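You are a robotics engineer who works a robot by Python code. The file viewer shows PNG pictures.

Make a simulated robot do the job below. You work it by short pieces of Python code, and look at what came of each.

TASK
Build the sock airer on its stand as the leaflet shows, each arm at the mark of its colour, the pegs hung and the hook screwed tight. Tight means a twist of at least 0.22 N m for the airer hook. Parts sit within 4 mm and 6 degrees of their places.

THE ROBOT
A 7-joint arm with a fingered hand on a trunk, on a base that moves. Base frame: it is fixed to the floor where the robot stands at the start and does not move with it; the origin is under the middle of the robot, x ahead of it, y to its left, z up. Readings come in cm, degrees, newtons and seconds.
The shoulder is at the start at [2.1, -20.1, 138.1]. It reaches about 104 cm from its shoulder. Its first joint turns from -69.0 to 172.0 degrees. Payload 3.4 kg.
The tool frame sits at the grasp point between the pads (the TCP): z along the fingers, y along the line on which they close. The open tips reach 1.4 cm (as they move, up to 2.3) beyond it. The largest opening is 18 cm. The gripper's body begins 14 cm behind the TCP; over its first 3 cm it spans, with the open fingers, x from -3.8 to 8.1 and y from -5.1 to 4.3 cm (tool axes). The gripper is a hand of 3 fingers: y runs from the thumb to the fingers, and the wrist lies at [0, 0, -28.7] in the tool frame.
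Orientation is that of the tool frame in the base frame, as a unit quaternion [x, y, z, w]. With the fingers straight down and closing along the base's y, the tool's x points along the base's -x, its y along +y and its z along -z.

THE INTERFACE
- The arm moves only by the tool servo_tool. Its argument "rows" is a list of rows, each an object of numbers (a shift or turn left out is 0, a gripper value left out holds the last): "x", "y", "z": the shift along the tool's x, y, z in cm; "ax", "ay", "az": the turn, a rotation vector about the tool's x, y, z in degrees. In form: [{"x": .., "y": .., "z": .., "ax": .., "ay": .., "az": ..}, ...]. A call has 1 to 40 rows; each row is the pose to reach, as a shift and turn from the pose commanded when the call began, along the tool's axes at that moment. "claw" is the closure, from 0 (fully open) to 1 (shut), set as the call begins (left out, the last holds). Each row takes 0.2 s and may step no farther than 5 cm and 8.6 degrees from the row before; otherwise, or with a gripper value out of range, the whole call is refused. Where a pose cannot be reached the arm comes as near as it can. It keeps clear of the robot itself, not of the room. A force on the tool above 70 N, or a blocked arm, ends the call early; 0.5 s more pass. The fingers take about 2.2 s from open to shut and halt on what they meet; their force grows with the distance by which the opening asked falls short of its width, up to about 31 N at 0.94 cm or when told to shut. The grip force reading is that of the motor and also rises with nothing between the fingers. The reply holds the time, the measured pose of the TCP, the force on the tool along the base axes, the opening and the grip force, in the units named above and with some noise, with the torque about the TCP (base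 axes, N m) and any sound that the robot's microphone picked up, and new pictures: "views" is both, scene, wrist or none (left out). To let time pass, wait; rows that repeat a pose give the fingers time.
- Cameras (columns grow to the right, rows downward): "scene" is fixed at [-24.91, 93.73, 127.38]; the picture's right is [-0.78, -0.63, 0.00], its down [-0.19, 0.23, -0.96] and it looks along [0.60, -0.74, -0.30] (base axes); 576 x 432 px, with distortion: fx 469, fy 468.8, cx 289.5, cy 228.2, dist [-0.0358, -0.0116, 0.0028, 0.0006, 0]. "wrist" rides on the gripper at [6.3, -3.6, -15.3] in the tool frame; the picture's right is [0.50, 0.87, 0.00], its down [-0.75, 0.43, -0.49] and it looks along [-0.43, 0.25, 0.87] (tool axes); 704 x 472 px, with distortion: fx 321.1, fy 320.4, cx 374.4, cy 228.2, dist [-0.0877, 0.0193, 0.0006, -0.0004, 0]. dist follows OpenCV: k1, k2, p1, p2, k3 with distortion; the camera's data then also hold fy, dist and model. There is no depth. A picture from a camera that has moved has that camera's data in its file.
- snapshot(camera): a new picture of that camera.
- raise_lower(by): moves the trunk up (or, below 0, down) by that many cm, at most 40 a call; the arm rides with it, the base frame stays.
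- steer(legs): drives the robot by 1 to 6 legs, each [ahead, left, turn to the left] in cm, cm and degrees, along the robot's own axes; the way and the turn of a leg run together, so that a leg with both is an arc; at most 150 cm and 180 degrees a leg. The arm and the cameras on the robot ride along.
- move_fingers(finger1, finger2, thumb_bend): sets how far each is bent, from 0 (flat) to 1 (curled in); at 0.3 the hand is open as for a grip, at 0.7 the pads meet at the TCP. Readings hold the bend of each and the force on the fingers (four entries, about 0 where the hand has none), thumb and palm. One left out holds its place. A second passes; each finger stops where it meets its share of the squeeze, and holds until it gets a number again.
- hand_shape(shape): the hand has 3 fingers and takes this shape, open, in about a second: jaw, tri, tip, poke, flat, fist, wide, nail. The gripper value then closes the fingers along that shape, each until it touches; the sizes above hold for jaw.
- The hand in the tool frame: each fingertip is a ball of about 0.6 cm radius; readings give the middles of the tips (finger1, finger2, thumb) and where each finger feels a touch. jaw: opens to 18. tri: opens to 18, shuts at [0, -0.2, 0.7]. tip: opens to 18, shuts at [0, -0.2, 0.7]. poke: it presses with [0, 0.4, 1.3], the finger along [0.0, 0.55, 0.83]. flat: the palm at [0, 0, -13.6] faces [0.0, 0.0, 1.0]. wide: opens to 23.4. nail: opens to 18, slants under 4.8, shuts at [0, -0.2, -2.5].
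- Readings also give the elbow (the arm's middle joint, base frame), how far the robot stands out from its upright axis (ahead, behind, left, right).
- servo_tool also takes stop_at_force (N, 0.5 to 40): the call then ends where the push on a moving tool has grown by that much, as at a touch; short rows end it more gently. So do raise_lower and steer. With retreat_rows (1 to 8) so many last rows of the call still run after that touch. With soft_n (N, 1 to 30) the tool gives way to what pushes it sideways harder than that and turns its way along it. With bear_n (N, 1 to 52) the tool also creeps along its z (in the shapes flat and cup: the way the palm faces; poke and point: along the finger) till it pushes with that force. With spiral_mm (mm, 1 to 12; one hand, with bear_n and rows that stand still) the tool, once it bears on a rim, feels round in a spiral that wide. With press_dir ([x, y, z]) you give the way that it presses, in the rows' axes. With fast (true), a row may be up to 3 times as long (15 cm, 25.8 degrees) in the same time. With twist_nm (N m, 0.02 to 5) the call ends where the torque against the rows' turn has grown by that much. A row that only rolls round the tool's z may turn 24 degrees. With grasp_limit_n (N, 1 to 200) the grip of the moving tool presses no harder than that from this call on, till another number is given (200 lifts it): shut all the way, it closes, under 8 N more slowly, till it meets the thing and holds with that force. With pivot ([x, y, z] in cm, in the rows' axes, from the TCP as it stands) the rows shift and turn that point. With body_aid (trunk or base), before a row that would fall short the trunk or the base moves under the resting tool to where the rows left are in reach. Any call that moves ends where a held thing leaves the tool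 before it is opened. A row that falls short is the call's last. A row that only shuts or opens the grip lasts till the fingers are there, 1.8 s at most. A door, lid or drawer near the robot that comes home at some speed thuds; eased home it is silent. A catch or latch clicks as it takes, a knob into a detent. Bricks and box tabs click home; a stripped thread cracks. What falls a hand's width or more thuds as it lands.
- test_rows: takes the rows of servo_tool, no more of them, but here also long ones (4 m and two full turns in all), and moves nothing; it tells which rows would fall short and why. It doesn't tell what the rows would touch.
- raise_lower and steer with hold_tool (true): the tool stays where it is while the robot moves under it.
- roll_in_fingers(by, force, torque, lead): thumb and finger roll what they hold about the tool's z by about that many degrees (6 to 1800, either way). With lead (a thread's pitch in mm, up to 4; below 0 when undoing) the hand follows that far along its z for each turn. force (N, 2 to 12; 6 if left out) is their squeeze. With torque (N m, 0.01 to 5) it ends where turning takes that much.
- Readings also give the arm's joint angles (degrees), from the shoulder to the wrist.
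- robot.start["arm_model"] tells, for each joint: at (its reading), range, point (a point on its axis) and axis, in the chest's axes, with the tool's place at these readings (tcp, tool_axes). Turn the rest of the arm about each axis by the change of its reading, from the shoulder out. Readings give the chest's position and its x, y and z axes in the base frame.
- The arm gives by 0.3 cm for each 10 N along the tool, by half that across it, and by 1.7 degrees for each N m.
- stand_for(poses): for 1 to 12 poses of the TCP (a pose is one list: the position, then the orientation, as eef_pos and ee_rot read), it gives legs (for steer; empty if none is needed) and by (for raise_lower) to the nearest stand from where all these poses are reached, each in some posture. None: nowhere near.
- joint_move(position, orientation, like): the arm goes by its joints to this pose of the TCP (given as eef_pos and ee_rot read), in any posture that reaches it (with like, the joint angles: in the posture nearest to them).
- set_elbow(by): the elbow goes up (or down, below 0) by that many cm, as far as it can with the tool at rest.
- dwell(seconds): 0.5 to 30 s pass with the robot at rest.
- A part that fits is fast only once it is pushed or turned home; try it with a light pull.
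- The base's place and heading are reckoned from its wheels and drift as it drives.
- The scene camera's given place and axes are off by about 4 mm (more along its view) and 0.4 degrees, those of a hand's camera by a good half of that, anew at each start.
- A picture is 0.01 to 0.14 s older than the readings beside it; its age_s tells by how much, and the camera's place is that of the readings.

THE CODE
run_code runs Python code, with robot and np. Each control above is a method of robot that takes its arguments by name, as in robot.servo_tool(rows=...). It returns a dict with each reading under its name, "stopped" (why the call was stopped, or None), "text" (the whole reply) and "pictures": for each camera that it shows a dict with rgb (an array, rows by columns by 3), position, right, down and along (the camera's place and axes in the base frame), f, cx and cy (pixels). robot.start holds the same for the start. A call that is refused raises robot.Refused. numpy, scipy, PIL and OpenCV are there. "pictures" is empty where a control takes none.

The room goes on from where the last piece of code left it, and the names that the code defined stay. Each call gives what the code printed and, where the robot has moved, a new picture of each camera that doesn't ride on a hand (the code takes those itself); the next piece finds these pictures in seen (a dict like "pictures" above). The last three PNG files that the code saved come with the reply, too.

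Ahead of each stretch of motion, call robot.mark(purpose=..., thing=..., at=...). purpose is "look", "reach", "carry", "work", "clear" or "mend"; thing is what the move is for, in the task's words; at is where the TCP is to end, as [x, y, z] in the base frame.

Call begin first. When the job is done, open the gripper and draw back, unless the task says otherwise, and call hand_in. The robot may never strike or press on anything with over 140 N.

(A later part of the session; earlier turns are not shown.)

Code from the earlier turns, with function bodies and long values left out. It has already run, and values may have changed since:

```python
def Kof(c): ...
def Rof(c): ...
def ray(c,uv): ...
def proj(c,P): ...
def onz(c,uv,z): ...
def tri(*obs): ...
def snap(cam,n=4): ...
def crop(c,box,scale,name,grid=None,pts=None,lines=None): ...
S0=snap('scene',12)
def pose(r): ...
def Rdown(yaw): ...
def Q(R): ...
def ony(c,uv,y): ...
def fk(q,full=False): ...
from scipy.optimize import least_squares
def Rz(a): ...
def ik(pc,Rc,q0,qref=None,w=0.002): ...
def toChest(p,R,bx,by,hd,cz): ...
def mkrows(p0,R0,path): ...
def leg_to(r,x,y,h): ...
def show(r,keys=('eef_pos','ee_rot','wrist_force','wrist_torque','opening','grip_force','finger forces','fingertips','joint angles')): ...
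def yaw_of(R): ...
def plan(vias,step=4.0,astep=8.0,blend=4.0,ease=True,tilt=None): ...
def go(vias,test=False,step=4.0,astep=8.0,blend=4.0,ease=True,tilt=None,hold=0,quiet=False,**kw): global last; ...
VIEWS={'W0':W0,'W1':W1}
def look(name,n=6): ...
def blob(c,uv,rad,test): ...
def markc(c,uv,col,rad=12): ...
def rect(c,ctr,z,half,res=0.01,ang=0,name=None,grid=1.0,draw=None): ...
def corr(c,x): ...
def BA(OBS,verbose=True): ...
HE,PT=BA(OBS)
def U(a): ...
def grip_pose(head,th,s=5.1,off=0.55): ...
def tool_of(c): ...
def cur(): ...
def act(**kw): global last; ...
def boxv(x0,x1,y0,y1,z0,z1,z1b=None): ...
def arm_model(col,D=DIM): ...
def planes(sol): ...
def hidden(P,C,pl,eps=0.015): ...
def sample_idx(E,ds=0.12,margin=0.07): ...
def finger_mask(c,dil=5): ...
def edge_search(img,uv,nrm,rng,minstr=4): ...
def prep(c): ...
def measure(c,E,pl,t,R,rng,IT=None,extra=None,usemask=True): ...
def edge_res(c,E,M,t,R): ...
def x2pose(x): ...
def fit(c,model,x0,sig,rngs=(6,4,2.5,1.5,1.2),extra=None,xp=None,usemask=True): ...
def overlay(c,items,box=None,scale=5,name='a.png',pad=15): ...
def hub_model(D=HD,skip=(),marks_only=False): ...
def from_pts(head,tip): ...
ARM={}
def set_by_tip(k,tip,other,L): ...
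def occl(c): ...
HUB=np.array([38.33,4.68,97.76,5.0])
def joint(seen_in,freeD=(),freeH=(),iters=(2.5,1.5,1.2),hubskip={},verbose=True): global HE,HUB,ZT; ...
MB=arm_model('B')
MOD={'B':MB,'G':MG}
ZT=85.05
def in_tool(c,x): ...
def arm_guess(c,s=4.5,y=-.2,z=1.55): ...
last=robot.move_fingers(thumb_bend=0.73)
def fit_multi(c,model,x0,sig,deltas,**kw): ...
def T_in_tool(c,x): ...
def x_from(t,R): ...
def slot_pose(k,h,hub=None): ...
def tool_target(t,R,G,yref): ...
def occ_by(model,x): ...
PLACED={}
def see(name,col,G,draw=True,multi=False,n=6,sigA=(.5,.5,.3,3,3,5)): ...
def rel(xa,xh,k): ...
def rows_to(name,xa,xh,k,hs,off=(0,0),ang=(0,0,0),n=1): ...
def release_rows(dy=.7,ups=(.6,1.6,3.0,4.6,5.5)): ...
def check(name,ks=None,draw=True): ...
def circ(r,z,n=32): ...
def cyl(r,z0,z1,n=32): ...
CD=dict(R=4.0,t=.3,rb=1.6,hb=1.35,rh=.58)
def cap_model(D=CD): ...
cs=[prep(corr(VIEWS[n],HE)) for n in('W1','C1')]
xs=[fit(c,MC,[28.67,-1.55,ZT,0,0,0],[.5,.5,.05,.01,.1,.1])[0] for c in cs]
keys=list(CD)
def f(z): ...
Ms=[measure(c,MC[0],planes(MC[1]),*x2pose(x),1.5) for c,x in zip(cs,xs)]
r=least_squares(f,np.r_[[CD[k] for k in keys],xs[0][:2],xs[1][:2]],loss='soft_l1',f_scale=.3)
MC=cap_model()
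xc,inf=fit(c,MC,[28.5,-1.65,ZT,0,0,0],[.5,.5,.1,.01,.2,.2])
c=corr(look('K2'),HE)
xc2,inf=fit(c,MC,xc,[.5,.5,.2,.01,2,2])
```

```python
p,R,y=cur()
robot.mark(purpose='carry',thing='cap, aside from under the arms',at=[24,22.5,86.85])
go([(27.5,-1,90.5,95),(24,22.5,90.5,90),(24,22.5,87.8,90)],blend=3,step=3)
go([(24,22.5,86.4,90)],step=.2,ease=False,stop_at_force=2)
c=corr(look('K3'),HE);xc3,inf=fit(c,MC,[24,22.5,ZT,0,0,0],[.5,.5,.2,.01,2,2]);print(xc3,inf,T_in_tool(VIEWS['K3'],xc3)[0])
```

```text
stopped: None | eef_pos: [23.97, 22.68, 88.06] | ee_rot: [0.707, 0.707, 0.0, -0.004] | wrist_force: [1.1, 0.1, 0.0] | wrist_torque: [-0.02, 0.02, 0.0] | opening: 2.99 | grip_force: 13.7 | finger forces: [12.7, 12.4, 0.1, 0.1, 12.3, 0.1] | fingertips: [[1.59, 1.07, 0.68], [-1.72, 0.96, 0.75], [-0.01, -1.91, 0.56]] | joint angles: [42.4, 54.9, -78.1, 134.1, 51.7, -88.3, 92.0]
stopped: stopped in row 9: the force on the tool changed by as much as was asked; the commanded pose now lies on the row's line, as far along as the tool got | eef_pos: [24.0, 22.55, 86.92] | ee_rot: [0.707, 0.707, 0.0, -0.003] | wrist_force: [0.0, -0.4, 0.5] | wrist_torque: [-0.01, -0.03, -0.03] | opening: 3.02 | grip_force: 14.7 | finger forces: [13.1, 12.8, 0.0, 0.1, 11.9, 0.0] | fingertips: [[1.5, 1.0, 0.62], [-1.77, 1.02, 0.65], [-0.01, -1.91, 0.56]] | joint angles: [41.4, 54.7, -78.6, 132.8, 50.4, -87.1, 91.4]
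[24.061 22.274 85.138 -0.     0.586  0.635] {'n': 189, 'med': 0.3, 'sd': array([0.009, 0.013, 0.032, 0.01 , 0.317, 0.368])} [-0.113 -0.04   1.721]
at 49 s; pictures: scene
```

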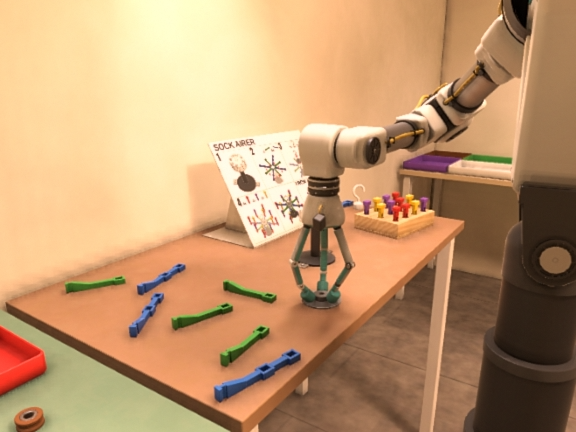

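```python
CAP=xc3[:2].copy()
def unwrap(y,ref): return ref+((y-ref+180)%360-180)
SG=4.85
def pre_pose(k,yref=90):
    g,yw=grip_pose(ARM[k],ARM[k][2],SG,0.45);return g,unwrap(yw,yref)
def see_lying(k,name):
    c=corr(look(name),HE)
    x,inf=fit_multi(c,MOD[k[0]],[*ARM[k][:2],ZT,ARM[k][2],0,0],[.6,.6,.12,3,.2,.2],[(0,0,0,0),(.3,.3,0,0),(-.3,.3,0,0),(.3,-.3,0,0),(-.3,-.3,0,0)])
    print(k,'lying',x,inf['n'],inf['med'],'in tool',in_tool(VIEWS[name],x));overlay(c,[(MOD[k[0]],x)],pad=40,scale=3,name='a.png');return x
def grab(k,name,x,off=0.0,zt=1.6,f=0.66,t=0.715):
    global last
    p,R=tool_of(VIEWS[name]);h0=p[2]-x[2];path=[]
    hs=list(np.linspace(h0,3.0,max(2,int(np.ceil((h0-3.0)/.6))+1))[1:])
    for h,o in [(h,.45) for h in hs]+[(2.6,.45),(2.25,.42),(1.95,.35),(1.72,.22),(zt,off+.08),(zt,off)]:
        g,yw=grip_pose(x,x[3],SG,o);path.append(([g[0],g[1],x[2]+h],Rdown(yw)))
    act(rows=mkrows(p,R,path),stop_at_force=3)
    c=corr(look(name+'b',3),HE);x1,inf=fit(c,MOD[k[0]],x,[.5,.5,.12,3,.3,.3]);print('before closing',in_tool(VIEWS[name+'b'],x1),inf['n'],inf['med'])
    last=robot.move_fingers(finger1=f,finger2=f,thumb_bend=t);show(last);print(last.get('touch'),last['bend'])
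    c=corr(look(name+'c'),HE)
    x2,inf=fit_multi(c,MOD[k[0]],x1,[.6,.6,.2,4,2,8],[(0,b,0,cc,0,rl) for b in(-.25,0,.25) for cc in(-2,2) for rl in(-5,2)]);print('held',in_tool(VIEWS[name+'c'],x2),inf['n'],inf['med'])
    overlay(c,[(MOD[k[0]],x2)],pad=40,scale=3,name='b.png');return T_in_tool(VIEWS[name+'c'],x2)
robot.mark(purpose='clear',thing='cap set aside',at=[24,22.5,91])
act(rows=[{},{},{'z':-.8},{'z':-2.2}],claw=0.76)
g,yw=pre_pose('B1');p,R,y=cur()
robot.mark(purpose='reach',thing='second blue arm',at=[g[0],g[1],86.6])
go([(p[0]-1,p[1]+4,92.5,y),(g[0],g[1],92.5,yw),(g[0],g[1],89.8,yw)],blend=4,claw=0.83)
x=see_lying('B1','P2')
```

```text
stopped: None | eef_pos: [24.04, 22.56, 89.05] | ee_rot: [0.707, 0.707, 0.0, 0.001] | wrist_force: [0.9, -0.4, -0.9] | wrist_torque: [0.0, -0.01, -0.02] | opening: 4.41 | grip_force: 0.0 | finger forces: [0.0, 0.0, 0.0, 0.1, 0.0, 0.1] | fingertips: [[2.37, 1.41, 0.67], [-2.37, 1.44, 0.71], [-0.01, -2.76, 0.72]] | joint angles: [42.9, 54.9, -77.3, 135.3, 52.5, -89.9, 92.5]
stopped: None | eef_pos: [17.3, 51.68, 90.02] | ee_rot: [0.748, 0.664, 0.002, -0.002] | wrist_force: [0.3, 0.7, 0.6] | wrist_torque: [0.01, 0.04, 0.01] | opening: 3.16 | grip_force: 0.0 | finger forces: [0.0, 0.0, 0.0, 0.0, 0.0, 0.0] | fingertips: [[1.89, 1.11, 0.67], [-1.9, 1.15, 0.78], [0.04, -2.24, 0.68]] | joint angles: [54.6, 11.0, -88.6, 112.8, 55.4, -97.8, 120.9]
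B1 lying [ 17.421  56.465  85.133 -96.913  -0.155  -0.091] 559 0.19 in tool (array([ 4.854, -0.599,  4.942]), np.float64(-0.07861449837985496), np.float64(0.3925523418570604), np.float64(0.10965746082183526))
at 54 s; pictures: scene, a.png
```

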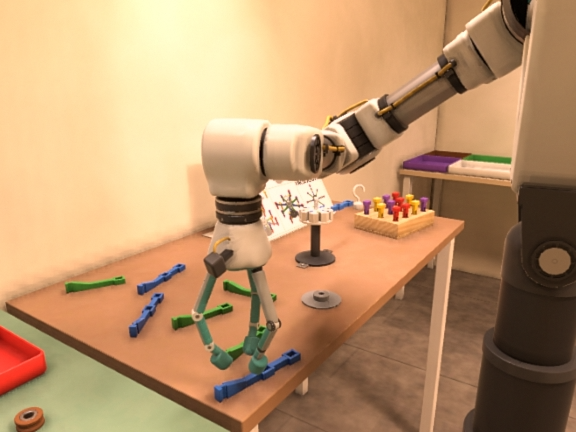

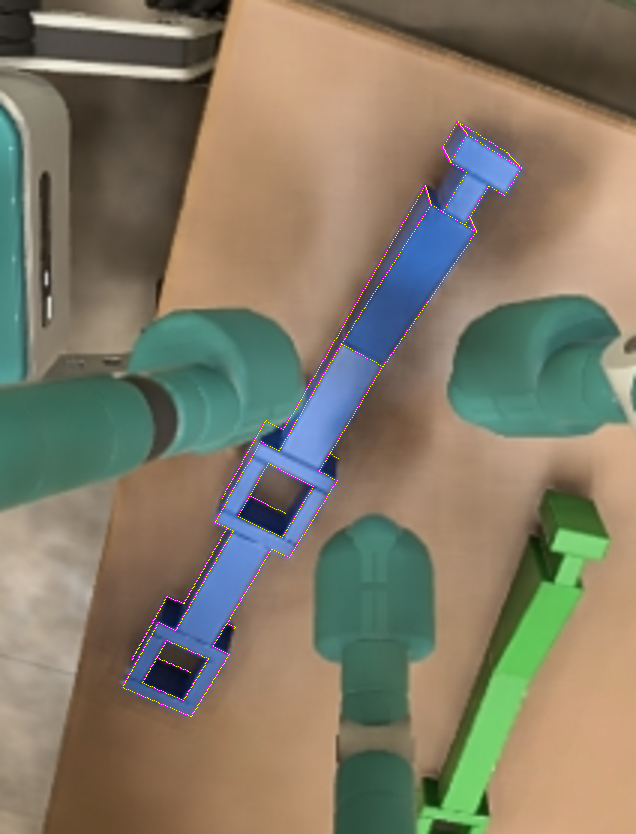

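```python
G=grab('B1','P2',x)
```

```text
stopped: None | eef_pos: [16.59, 51.51, 86.66] | ee_rot: [0.749, 0.663, 0.0, -0.002] | wrist_force: [-1.1, -0.1, 0.1] | wrist_torque: [-0.02, 0.01, -0.04] | opening: 3.16 | grip_force: 0.1 | finger forces: [0.1, 0.0, 0.1, 0.1, 0.0, 0.0] | fingertips: [[1.89, 1.11, 0.67], [-1.9, 1.15, 0.78], [0.04, -2.24, 0.68]] | joint angles: [52.1, 10.9, -90.9, 110.3, 52.0, -95.1, 120.1]
before closing (array([4.788, 0.194, 1.634]), np.float64(-1.1916187288728854), np.float64(0.4474333121755151), np.float64(0.022191361596469786)) 311 0.3
stopped: None | eef_pos: [16.49, 51.53, 86.49] | ee_rot: [0.748, 0.664, 0.0, -0.002] | wrist_force: [-0.2, -0.3, -0.3] | wrist_torque: [0.02, 0.02, 0.03] | opening: 0.82 | grip_force: 5.9 | finger forces: [2.6, 3.2, 0.1, 0.1, 6.1, 0.0] | fingertips: [[1.37, 0.98, 0.69], [-1.29, 1.08, 0.78], [0.02, -0.83, 0.79]] | joint angles: [52.0, 11.0, -90.9, 110.6, 51.9, -95.2, 120.2]
[[1.46, 0.66, 0.7], [-1.55, 0.55, 0.8], [-0.03, -0.36, 0.79]] [0.65, 0.65, 0.7]
held (array([4.771, 0.016, 1.72 ]), np.float64(0.2768627413829632), np.float64(0.6724910980433136), np.float64(0.48632512298784547)) 517 0.14
at 58 s; pictures: scene, b.png
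```

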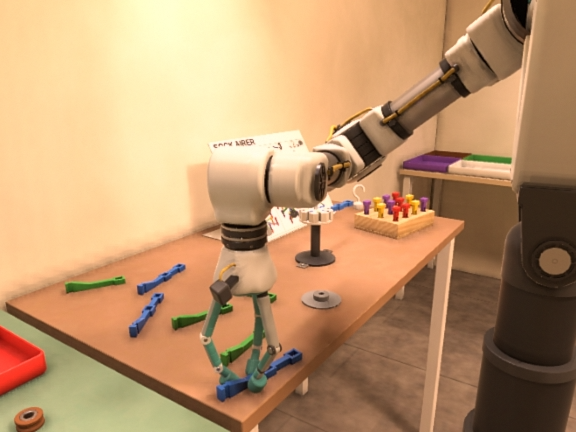

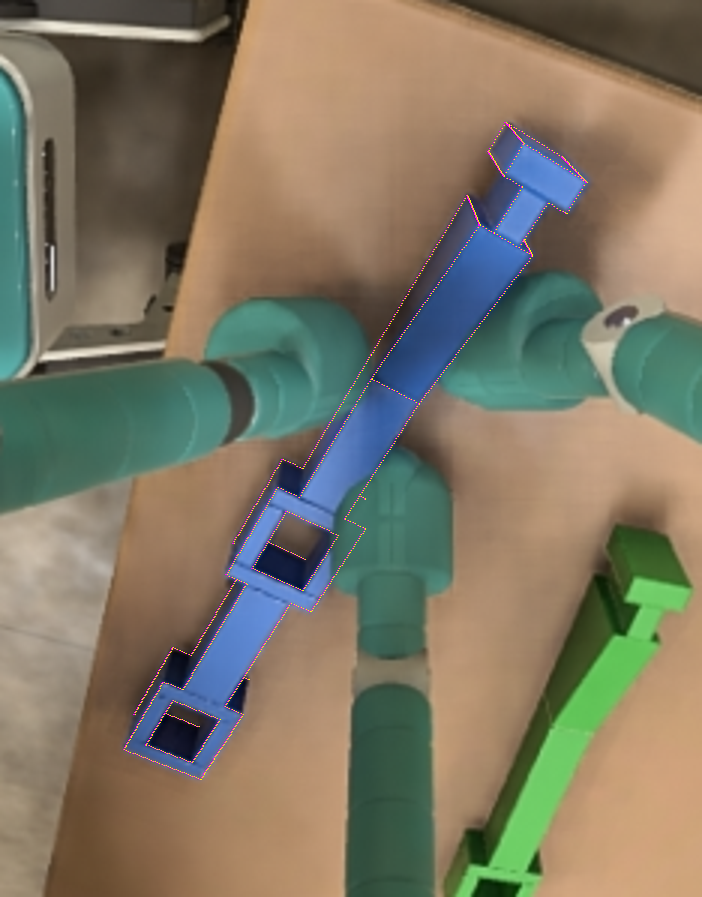

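```python
last=robot.move_fingers(thumb_bend=0.73);show(last)
c=corr(look('P2d'),HE);p,R=tool_of(VIEWS['P2d']);x2,inf=fit(c,MB,x_from(p+R@G[0],R@G[1]),[.6,.6,.2,4,2,8]);print(in_tool(VIEWS['P2d'],x2),inf['n'],inf['med']);G=T_in_tool(VIEWS['P2d'],x2)
HUB[:3]=[38.37,4.58,97.75]
def carry(k,G,yref,test=False,mid=None,zc=103.5):
    pt,yt,tl=tool_target(*slot_pose(k,1.2),G,yref);p,R,y=cur();print(pt,yt,tl)
    robot.mark(purpose='carry',thing=('blue' if k%2==0 else 'green')+' arm to a mark of its colour on the hub',at=pt.tolist())
    d=pt[:2]-p[:2];L=np.linalg.norm(d);f1=max(.3,(L-30)/L)
    vias=[(p[0],p[1],p[2]+5,y),(*(p[:2]+d*f1),zc,y+(yt-y)*(f1 if mid is None else mid)),(pt[0],pt[1],zc,yt),(*pt,yt)]
    return go(vias,tilt=tl,blend=4,step=3.5,test=test)
carry(4,G,5,test=True)
```

```text
stopped: None | eef_pos: [16.7, 51.45, 86.53] | ee_rot: [0.749, 0.663, 0.001, -0.001] | wrist_force: [0.8, -0.6, 2.8] | wrist_torque: [-0.05, -0.02, -0.04] | opening: 0.74 | grip_force: 12.1 | finger forces: [6.1, 6.0, 0.0, 0.1, 11.1, 0.0] | fingertips: [[1.28, 0.83, 0.8], [-1.43, 0.83, 0.86], [-0.02, -0.98, 0.81]] | joint angles: [52.1, 10.9, -90.9, 110.5, 51.9, -95.2, 120.2]
(array([ 4.76 , -0.062,  1.704]), np.float64(-0.8023439871676978), np.float64(0.5608040244607411), np.float64(0.5962385541976052)) 509 0.14
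[ 30.611   3.821 100.608] 5.57855039907011 [-0.604  0.552  0.003]
19 rows: every row is in reach
at 59 s; pictures: scene
```

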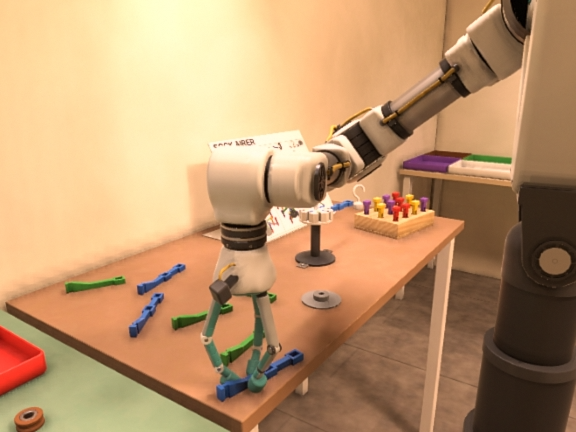

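```python
def report(name,xa,xh,ia,ih,k):
    print(name,'hub',xh[:4],'fit',ia['n'],ia['med'],ih['n'],ih['med'],'| rel',rel(xa,xh,k),'| tool',np.r_[in_tool(VIEWS[name],xa)])
HOBS=[]
def see2(name,col,G,k,multi=False):
    xa,xh,ia,ih=see(name,col,G,multi=multi);report(name,xa,xh,ia,ih,k);HOBS.append((name,xh));return xa,xh,T_in_tool(VIEWS[name],xa)
carry(4,G,5)
xa,xh,G=see2('J2a','B',G,4,True)
```

```text
[ 30.611   3.821 100.608] 5.57855039907011 [-0.604  0.552  0.003]
stopped: None | eef_pos: [30.53, 4.21, 100.77] | ee_rot: [0.999, 0.052, 0.003, 0.007] | wrist_force: [-0.7, -0.5, 0.1] | wrist_torque: [-0.01, 0.03, 0.01] | opening: 0.69 | grip_force: 10.5 | finger forces: [5.7, 5.4, 0.0, 0.0, 11.1, 0.1] | fingertips: [[1.28, 0.83, 0.8], [-1.45, 0.83, 0.89], [-0.02, -0.98, 0.81]] | joint angles: [23.9, 80.6, -35.7, 136.5, 74.7, -89.2, 150.7]
J2a hub [38.282  4.671 97.755  4.79 ] fit 528 0.17 428 0.15 | rel [-0.224 -0.263  1.667  1.157  1.914 -1.614] | tool [ 4.863 -0.204  1.45   0.044 -1.619  2.475]
at 65 s; pictures: scene, a.png
```

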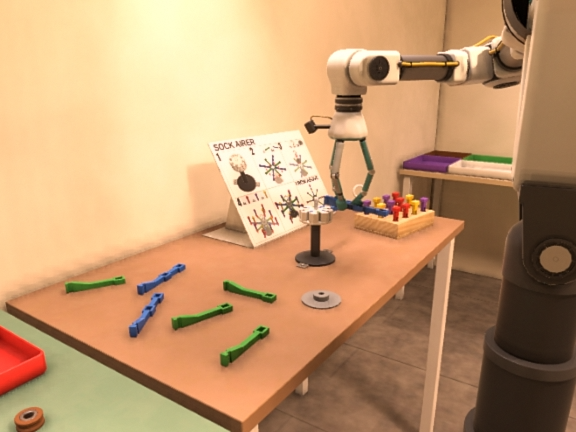

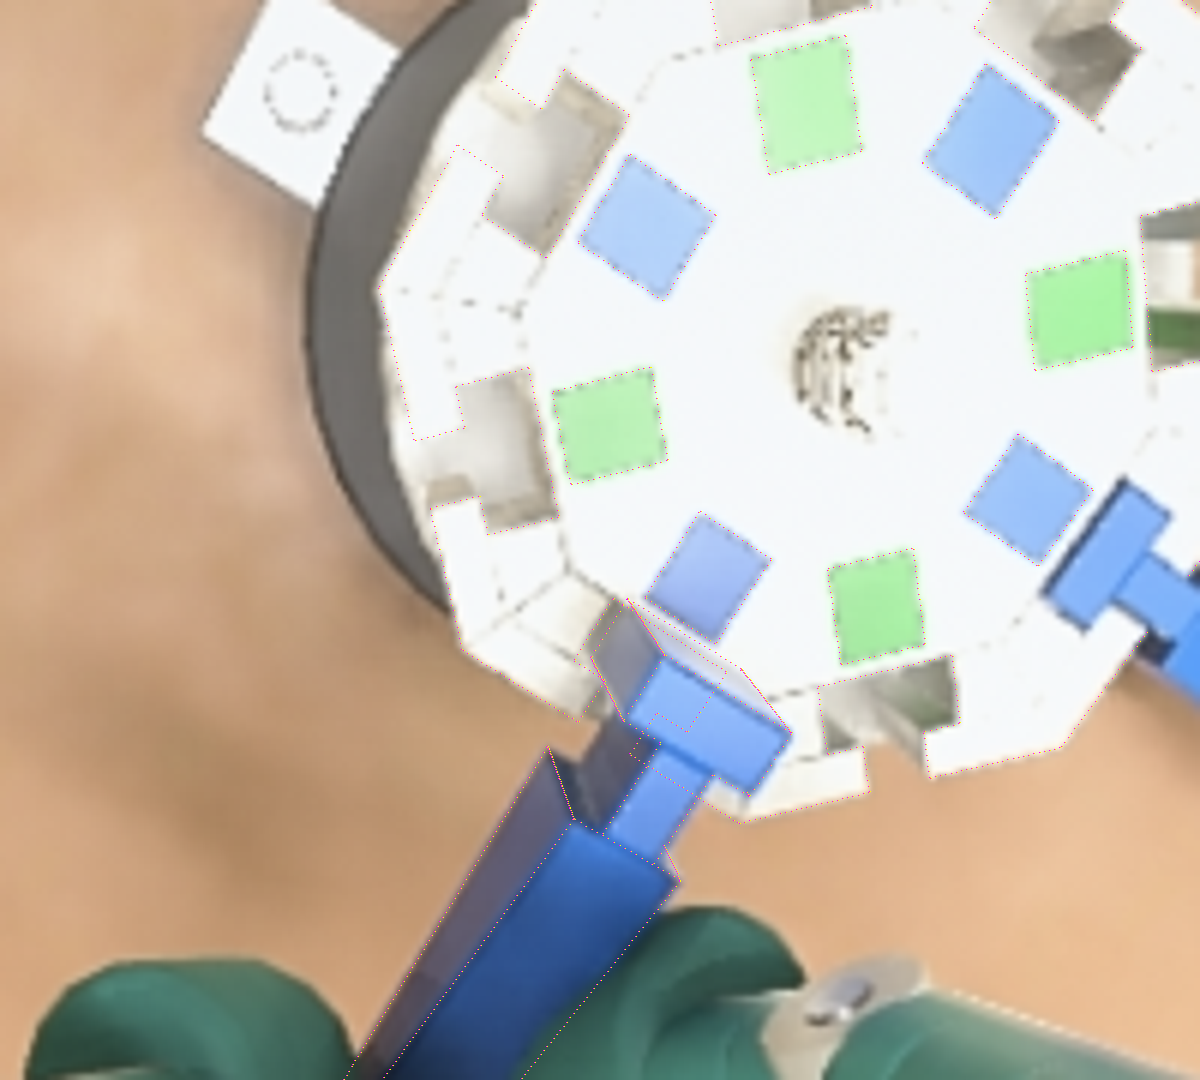

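```python
def score(c,model,x,extra=None):
    E,sol=model;t,R=x2pose(x);M=measure(c,E,planes(sol),t,R,1.5,extra=extra);e=edge_res(c,E,M,t,R)/M[4]
    return float(np.sum(M[4]*np.exp(-.5*(e/.35)**2)))
c=prep(corr(VIEWS['J2a'],HE))
for rl in(-4,-2,0,2,4):
  for pt in(0,2):
    x0=xa.copy();x0[5]=rl;x0[4]=pt;x0[:3]+=Rz(xa[3])@[0,np.radians(rl-xa[5])*1.5,0]
    x1,inf=fit(c,MB,x0,(.5,.5,.3,3,3,5),rngs=(2.5,1.5,1.2,1.2,1.0));print(rl,pt,rel(x1,xh,4),inf['n'],inf['med'],round(score(c,MB,x1),1))
print(score(c,MB,xa))
overlay(c,[(MB,xa)],scale=6,name='b.png')
```

```text
-4 0 [-0.209 -0.257  1.639  1.144  1.862 -1.68 ] 528 0.18 328.6
-4 2 [-0.221 -0.264  1.671  1.166  1.949 -1.615] 527 0.18 329.5
-2 0 [-0.209 -0.257  1.639  1.145  1.863 -1.672] 528 0.18 328.6
-2 2 [-0.221 -0.264  1.671  1.166  1.95  -1.608] 527 0.18 329.5
0 0 [-0.21  -0.257  1.641  1.146  1.866 -1.657] 527 0.18 329.7
0 2 [-0.226 -0.267  1.686  1.177  1.991 -1.58 ] 527 0.17 329.6
2 0 [-0.21  -0.257  1.642  1.146  1.867 -1.649] 527 0.18 329.7
2 2 [-0.226 -0.267  1.686  1.178  1.992 -1.573] 527 0.17 329.6
4 0 [-0.172  0.15   1.416  0.529  0.673 12.807] 416 0.42 149.0
4 2 [-0.226 -0.267  1.686  1.178  1.993 -1.565] 527 0.17 329.5
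329.9067322325346
at 65 s; pictures: b.png
```

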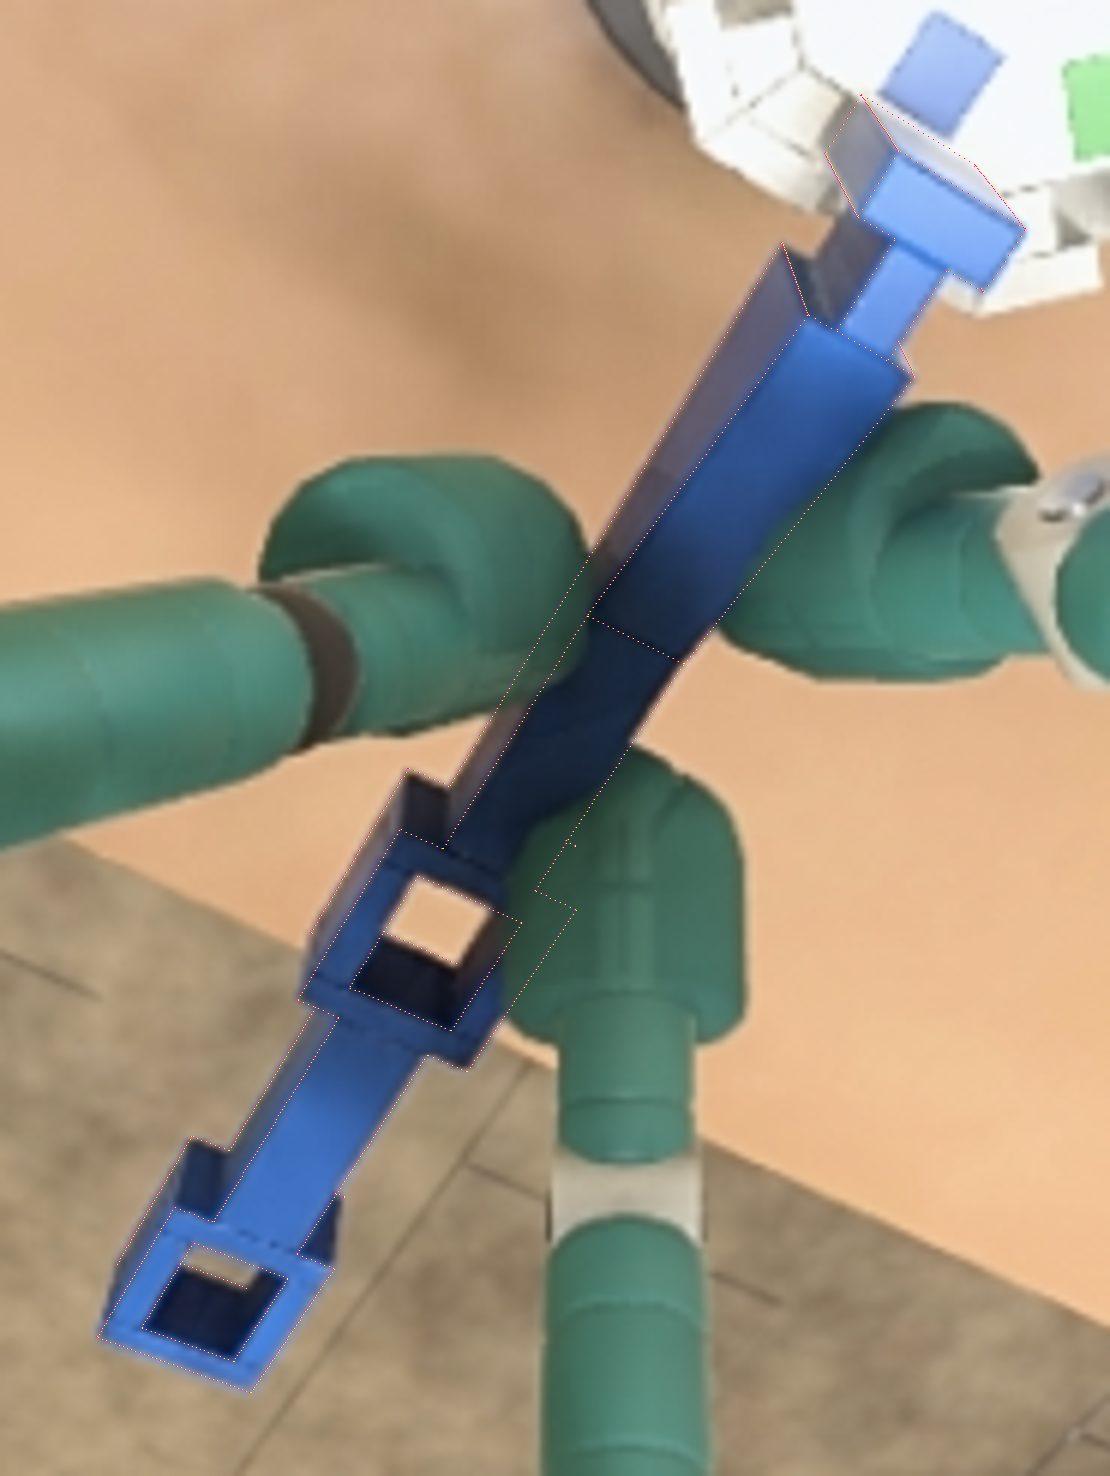

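```python
def align(name,newname,col,xa,xh,G,k,h=.32):
    h0=rel(xa,xh,k)[2];hs=[(h0+h)/2,h+.05,h] if h0>.7 else [h,h]
    act(rows=rows_to(name,xa,xh,k,hs),quiet=True)
    return see2(newname,col,G,k)
def insert(name,newname,col,xa,xh,G,k):
    r_=rel(xa,xh,k)
    p,R=tool_of(VIEWS[name]);robot.mark(purpose='work',thing='arm: slide its root down the slot',at=(p-[0,0,r_[2]+2.2]).tolist())
    hs=[h for h in[.3,.2,.1,0,-.12,-.3,-.55,-.85,-1.2,-1.55,-1.85,-2.05,-2.2,-2.3] if h<r_[2]+.02]
    act(rows=rows_to(name,xa,xh,k,hs),stop_at_force=2.5)
    return see2(newname,col,G,k)
xa,xh,G=align('J2a','J2b','B',xa,xh,G,4)
```

```text
J2b hub [38.245  4.772 97.692  4.81 ] fit 525 0.15 393 0.14 | rel [-0.091  0.076  0.292 -0.132  0.288  0.152] | tool [ 4.882 -0.216  1.388  0.087 -1.82   2.41 ]
at 66 s; pictures: scene, a.png
```

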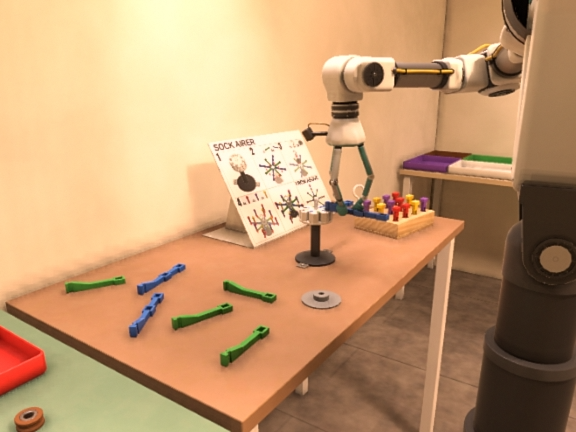

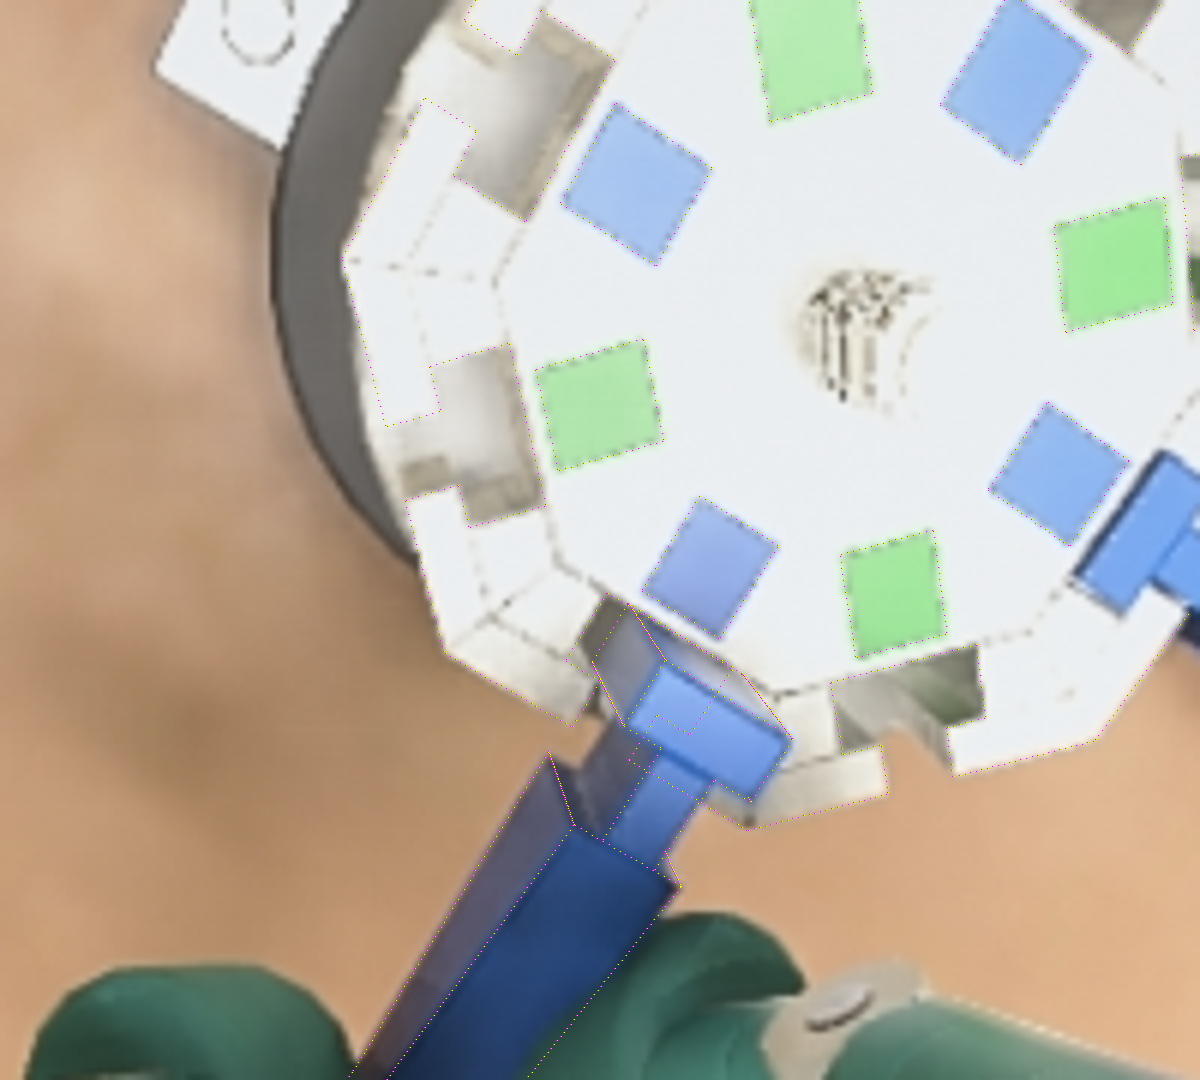

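```python
xa,xh,G=align('J2b','J2c','B',xa,xh,G,4,h=.17)
```

```text
J2c hub [38.235  4.668 97.705  4.789] fit 525 0.16 389 0.14 | rel [-0.079 -0.038  0.165 -0.104  0.069 -0.103] | tool [ 4.888 -0.221  1.363  0.115 -1.909  2.351]
at 66 s; pictures: scene, a.png
```

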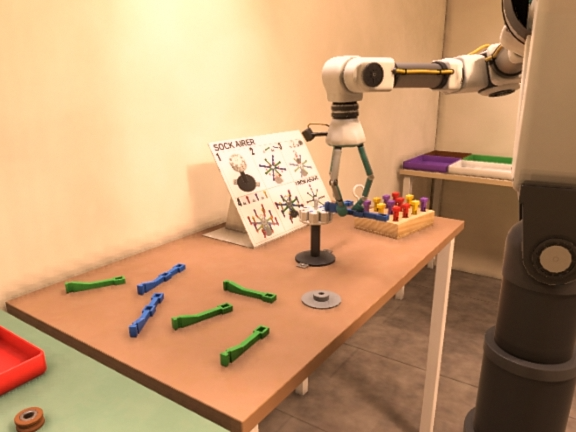

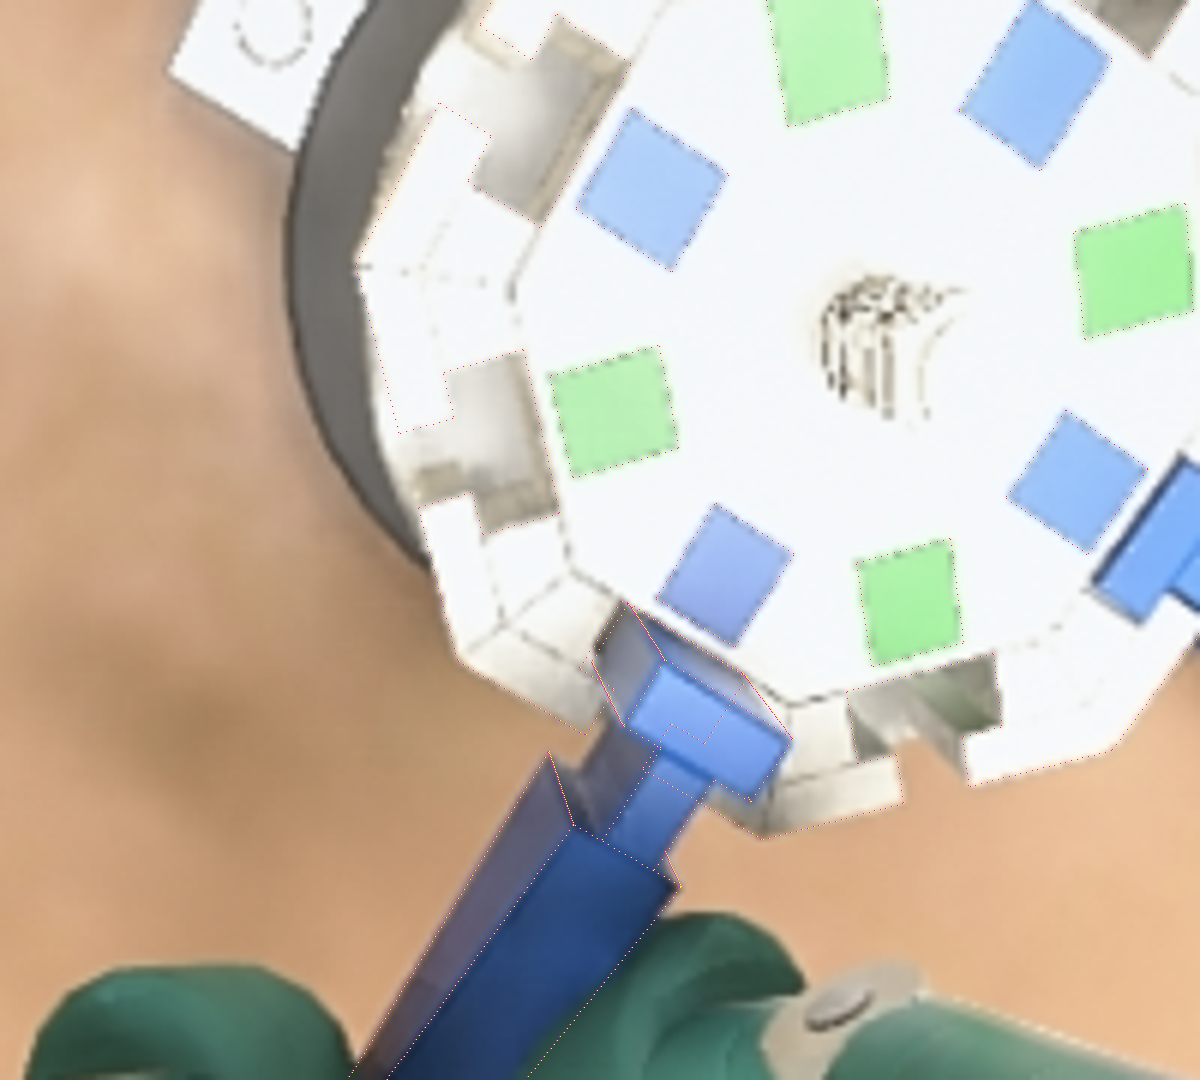

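```python
xa,xh,G=insert('J2c','J2d','B',xa,xh,G,4)
```

```text
stopped: None | eef_pos: [30.39, 3.98, 96.94] | ee_rot: [0.999, 0.04, -0.014, 0.019] | wrist_force: [0.8, 0.1, 2.2] | wrist_torque: [0.0, -0.06, -0.03] | opening: 0.69 | grip_force: 11.4 | finger forces: [5.8, 5.6, 0.0, 0.0, 11.6, 0.1] | fingertips: [[1.28, 0.83, 0.8], [-1.3, 0.75, 0.92], [-0.02, -0.98, 0.81]] | joint angles: [22.2, 76.6, -38.6, 133.4, 70.3, -90.0, 151.3]
J2d hub [38.364  4.682 97.756  4.763] fit 502 0.13 428 0.15 | rel [ 0.005 -0.02  -2.228 -0.026  1.726 -0.298] | tool [ 4.877 -0.201  1.344  0.106 -3.433  2.483]
at 69 s; pictures: scene, a.png
```

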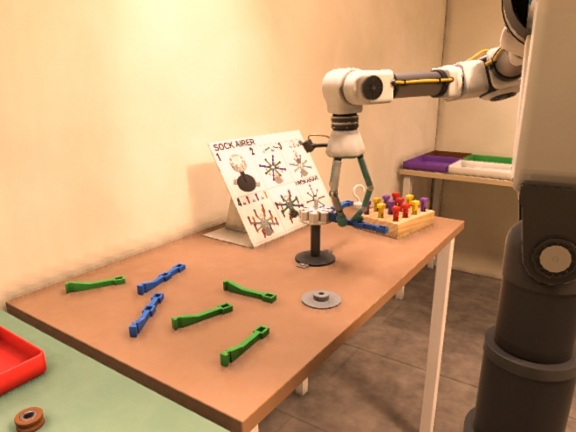

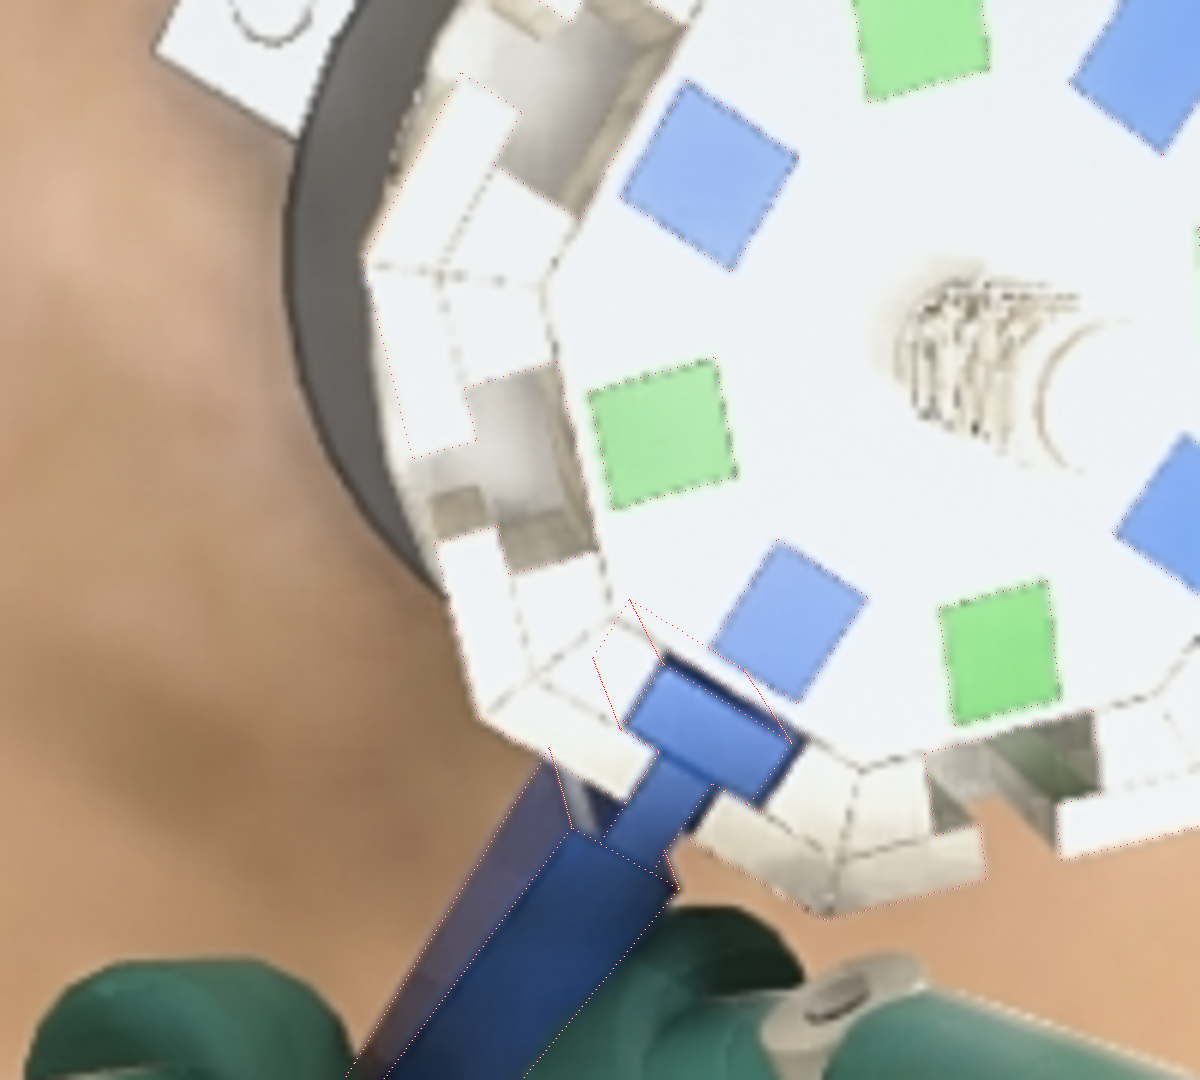

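```python
def release(k,col,G):
    dy=float(np.clip((G[0]+G[1]@[G[0][0],0,.7])[1]+.55,0.2,.9))
    rows,pe=release_rows(dy,ups=(.6,1.6,3.0,4.6))
    robot.mark(purpose='clear',thing='arm seated in its slot',at=pe.tolist())
    act(rows=rows,claw=0.83,stop_at_force=6);PLACED[k]=col
release(4,'B',G);check('C2',[4])
def reach(k,yref,test=False,zc=103):
    g,yw=pre_pose(k,yref);p,R,y=cur();d=g[:2]-p[:2];L=np.linalg.norm(d)
    # stay high until the hand is 22 cm from the hub
    f=1.0
    for f in np.linspace(0,1,41):
        if np.linalg.norm(p[:2]+d*f-HUB[:2])>23 and (p[:2]+d*f)[1]>HUB[1]: break
    f=min(f,.9)
    vias=[(p[0]+d[0]*.04,p[1]+d[1]*.04,zc+.8,y+(yw-y)*.04),(*(p[:2]+d*f),zc,y+(yw-y)*min(1,f*1.15)),(g[0],g[1],93,yw),(g[0],g[1],89.8,yw)]
    if not test: robot.mark(purpose='reach',thing=('blue' if k[0]=='B' else 'green')+' arm',at=[g[0],g[1],86.6])
    return go(vias,blend=4,test=test)
print(pre_pose('G3',10));reach('G3',10,test=True)
```

```text
stopped: None | eef_pos: [30.44, 3.54, 101.51] | ee_rot: [0.999, 0.04, -0.014, 0.019] | wrist_force: [1.5, 0.2, 0.1] | wrist_torque: [-0.02, 0.03, 0.03] | opening: 3.06 | grip_force: 0.1 | finger forces: [0.0, 0.0, 0.1, 0.0, 0.1, 0.0] | fingertips: [[1.88, 1.11, 0.76], [-1.86, 1.15, 0.66], [-0.02, -2.21, 0.69]] | joint angles: [25.8, 78.9, -35.1, 135.3, 76.9, -93.8, 151.5]
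hub [38.261  4.767 97.705  4.793 -0.046  0.01 ] 391 0.14
4 rel [-0.019  0.004 -2.234 -0.027  2.271  0.513] 549 0.11
(array([37.932, 29.418,  0.   ]), np.float64(10.607233724107601))
12 rows: every row is in reach
at 72 s; pictures: scene, a.png
```

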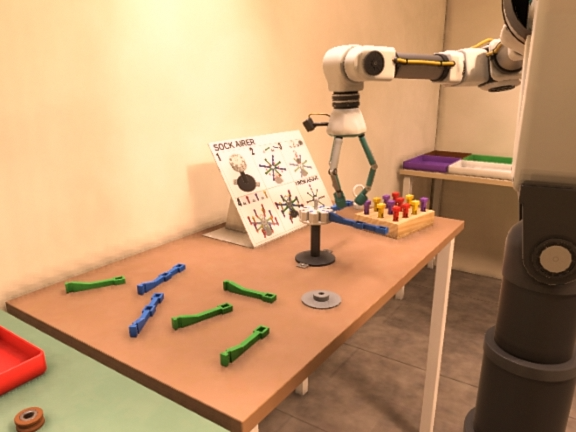

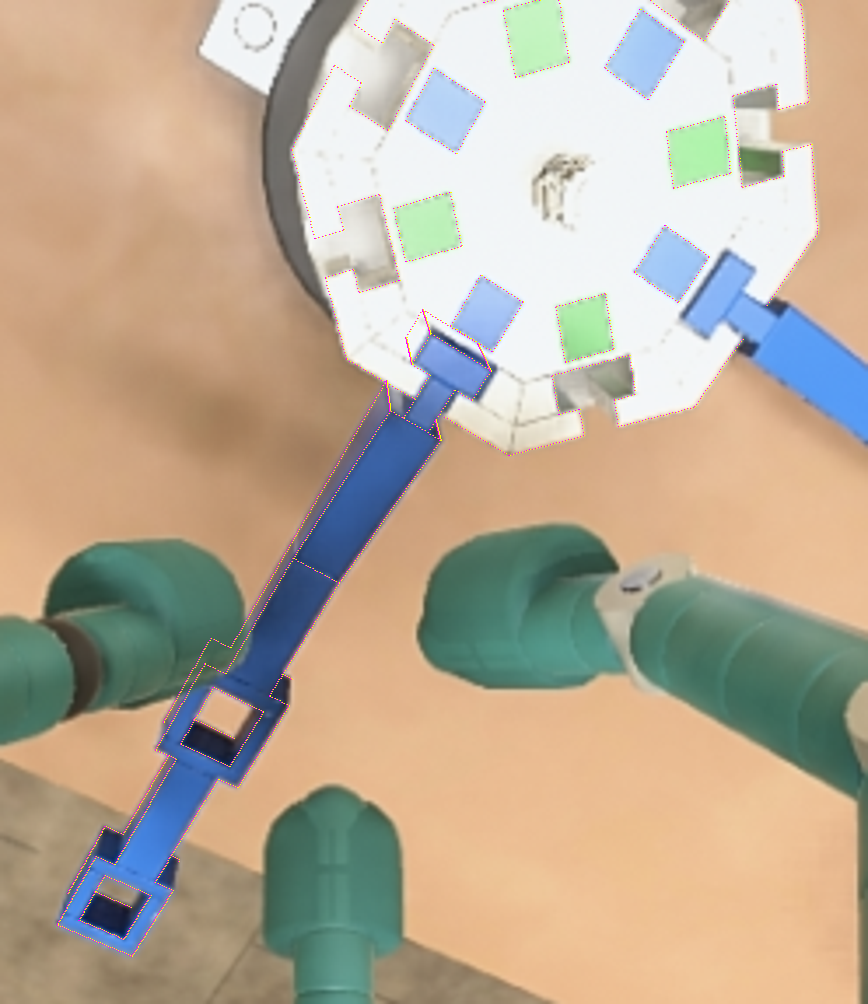

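```python
reach('G3',10)
x=see_lying('G3','P3')
G0=(np.array([4.85,-.1,1.55]),np.diag([-1.,1,-1]))
def test_carry(k,yref,G=G0):
    pt,yt,tl=tool_target(*slot_pose(k,1.2),G,yref);p,R,y=cur()
    go([(p[0],p[1],86.6,y),(p[0],p[1],103,y),(pt[0],pt[1],103,yt),(pt[0],pt[1],97,yt)],test=True,step=4.8,astep=8.5,ease=False)
test_carry(3,-40);test_carry(5,50)
```

```text
stopped: None | eef_pos: [37.59, 29.3, 89.64] | ee_rot: [0.996, 0.094, -0.001, 0.006] | wrist_force: [0.8, -0.3, 1.3] | wrist_torque: [0.03, -0.01, -0.01] | opening: 3.06 | grip_force: 0.1 | finger forces: [0.0, 0.0, 0.0, 0.0, 0.0, 0.1] | fingertips: [[1.91, 1.16, 0.69], [-1.86, 1.15, 0.66], [-0.02, -2.21, 0.69]] | joint angles: [47.9, 38.4, -67.5, 109.9, 57.5, -95.4, 157.9]
G3 lying [  42.464   30.865   84.979 -169.652   -0.021   -0.037] 442 0.15 in tool (array([ 5.089, -0.716,  4.582]), np.float64(-0.367883892587151), np.float64(0.03207074036542416), np.float64(0.6211080157349004))
10 rows: would fall short: row 6, 7, 8, 9, 10 (row 6: joint 6, 7 at its end (1 is at the shoulder); short by 3.1 cm and 8.0 degrees; another posture of the arm reaches the last pose; with body_aid the robot looks for a place from which the rows are in reach)
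11 rows: every row is in reach
at 75 s; pictures: scene, a.png
```

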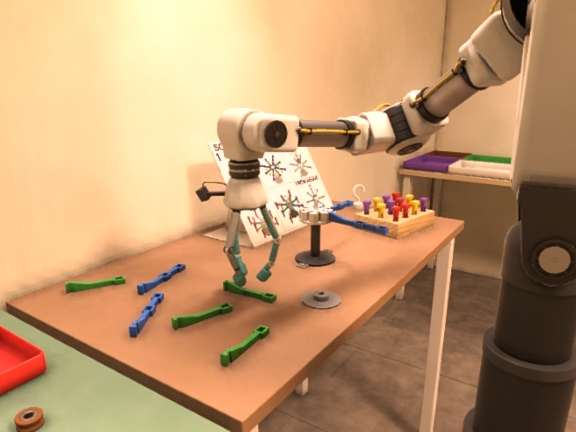

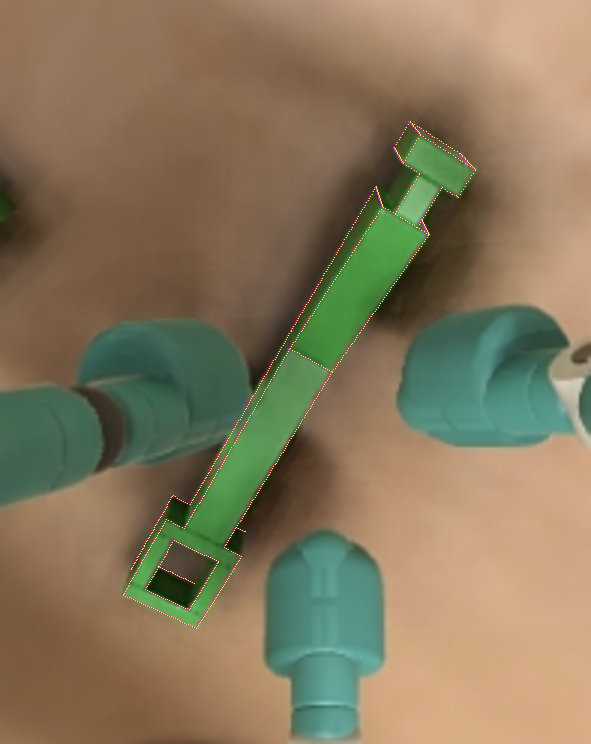

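```python
G=grab('G3','P3',x,f=0.662,t=0.73)
carry(5,G,50,test=True)
```

```text
stopped: None | eef_pos: [37.68, 30.1, 86.75] | ee_rot: [0.996, 0.094, 0.0, -0.003] | wrist_force: [-0.7, -0.6, -0.5] | wrist_torque: [-0.01, 0.0, 0.0] | opening: 3.06 | grip_force: 0.0 | finger forces: [0.1, 0.0, 0.0, 0.0, 0.0, 0.0] | fingertips: [[1.91, 1.16, 0.69], [-1.86, 1.15, 0.66], [-0.02, -2.21, 0.69]] | joint angles: [46.0, 37.0, -68.3, 106.6, 55.2, -92.1, 156.4]
before closing (array([ 4.762, -0.063,  1.728]), np.float64(0.28207933108353445), np.float64(0.22498993675545098), np.float64(-0.22713063233433486)) 441 0.17
stopped: None | eef_pos: [37.69, 30.09, 86.76] | ee_rot: [0.996, 0.094, 0.0, -0.003] | wrist_force: [0.7, -0.4, 0.8] | wrist_torque: [-0.02, -0.02, 0.02] | opening: 0.75 | grip_force: 9.1 | finger forces: [4.8, 4.5, 0.0, 0.0, 8.9, 0.0] | fingertips: [[1.42, 0.68, 0.81], [-1.26, 0.73, 0.62], [0.05, -1.11, 0.77]] | joint angles: [46.0, 37.1, -68.3, 106.6, 55.2, -92.1, 156.4]
[[1.46, 0.33, 0.68], [-1.28, 0.44, 0.63], [0.01, -0.67, 0.69]] [0.66, 0.66, 0.69]
held (array([ 4.826, -0.015,  1.883]), np.float64(1.2250788183944983), np.float64(0.9251888874985235), np.float64(-9.524044644961503)) 404 0.32
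[ 33.445  -1.569 100.744] 48.40898625143245 [ 9.543  0.708 -0.059]
15 rows: every row is in reach
at 78 s; pictures: scene, b.png
```

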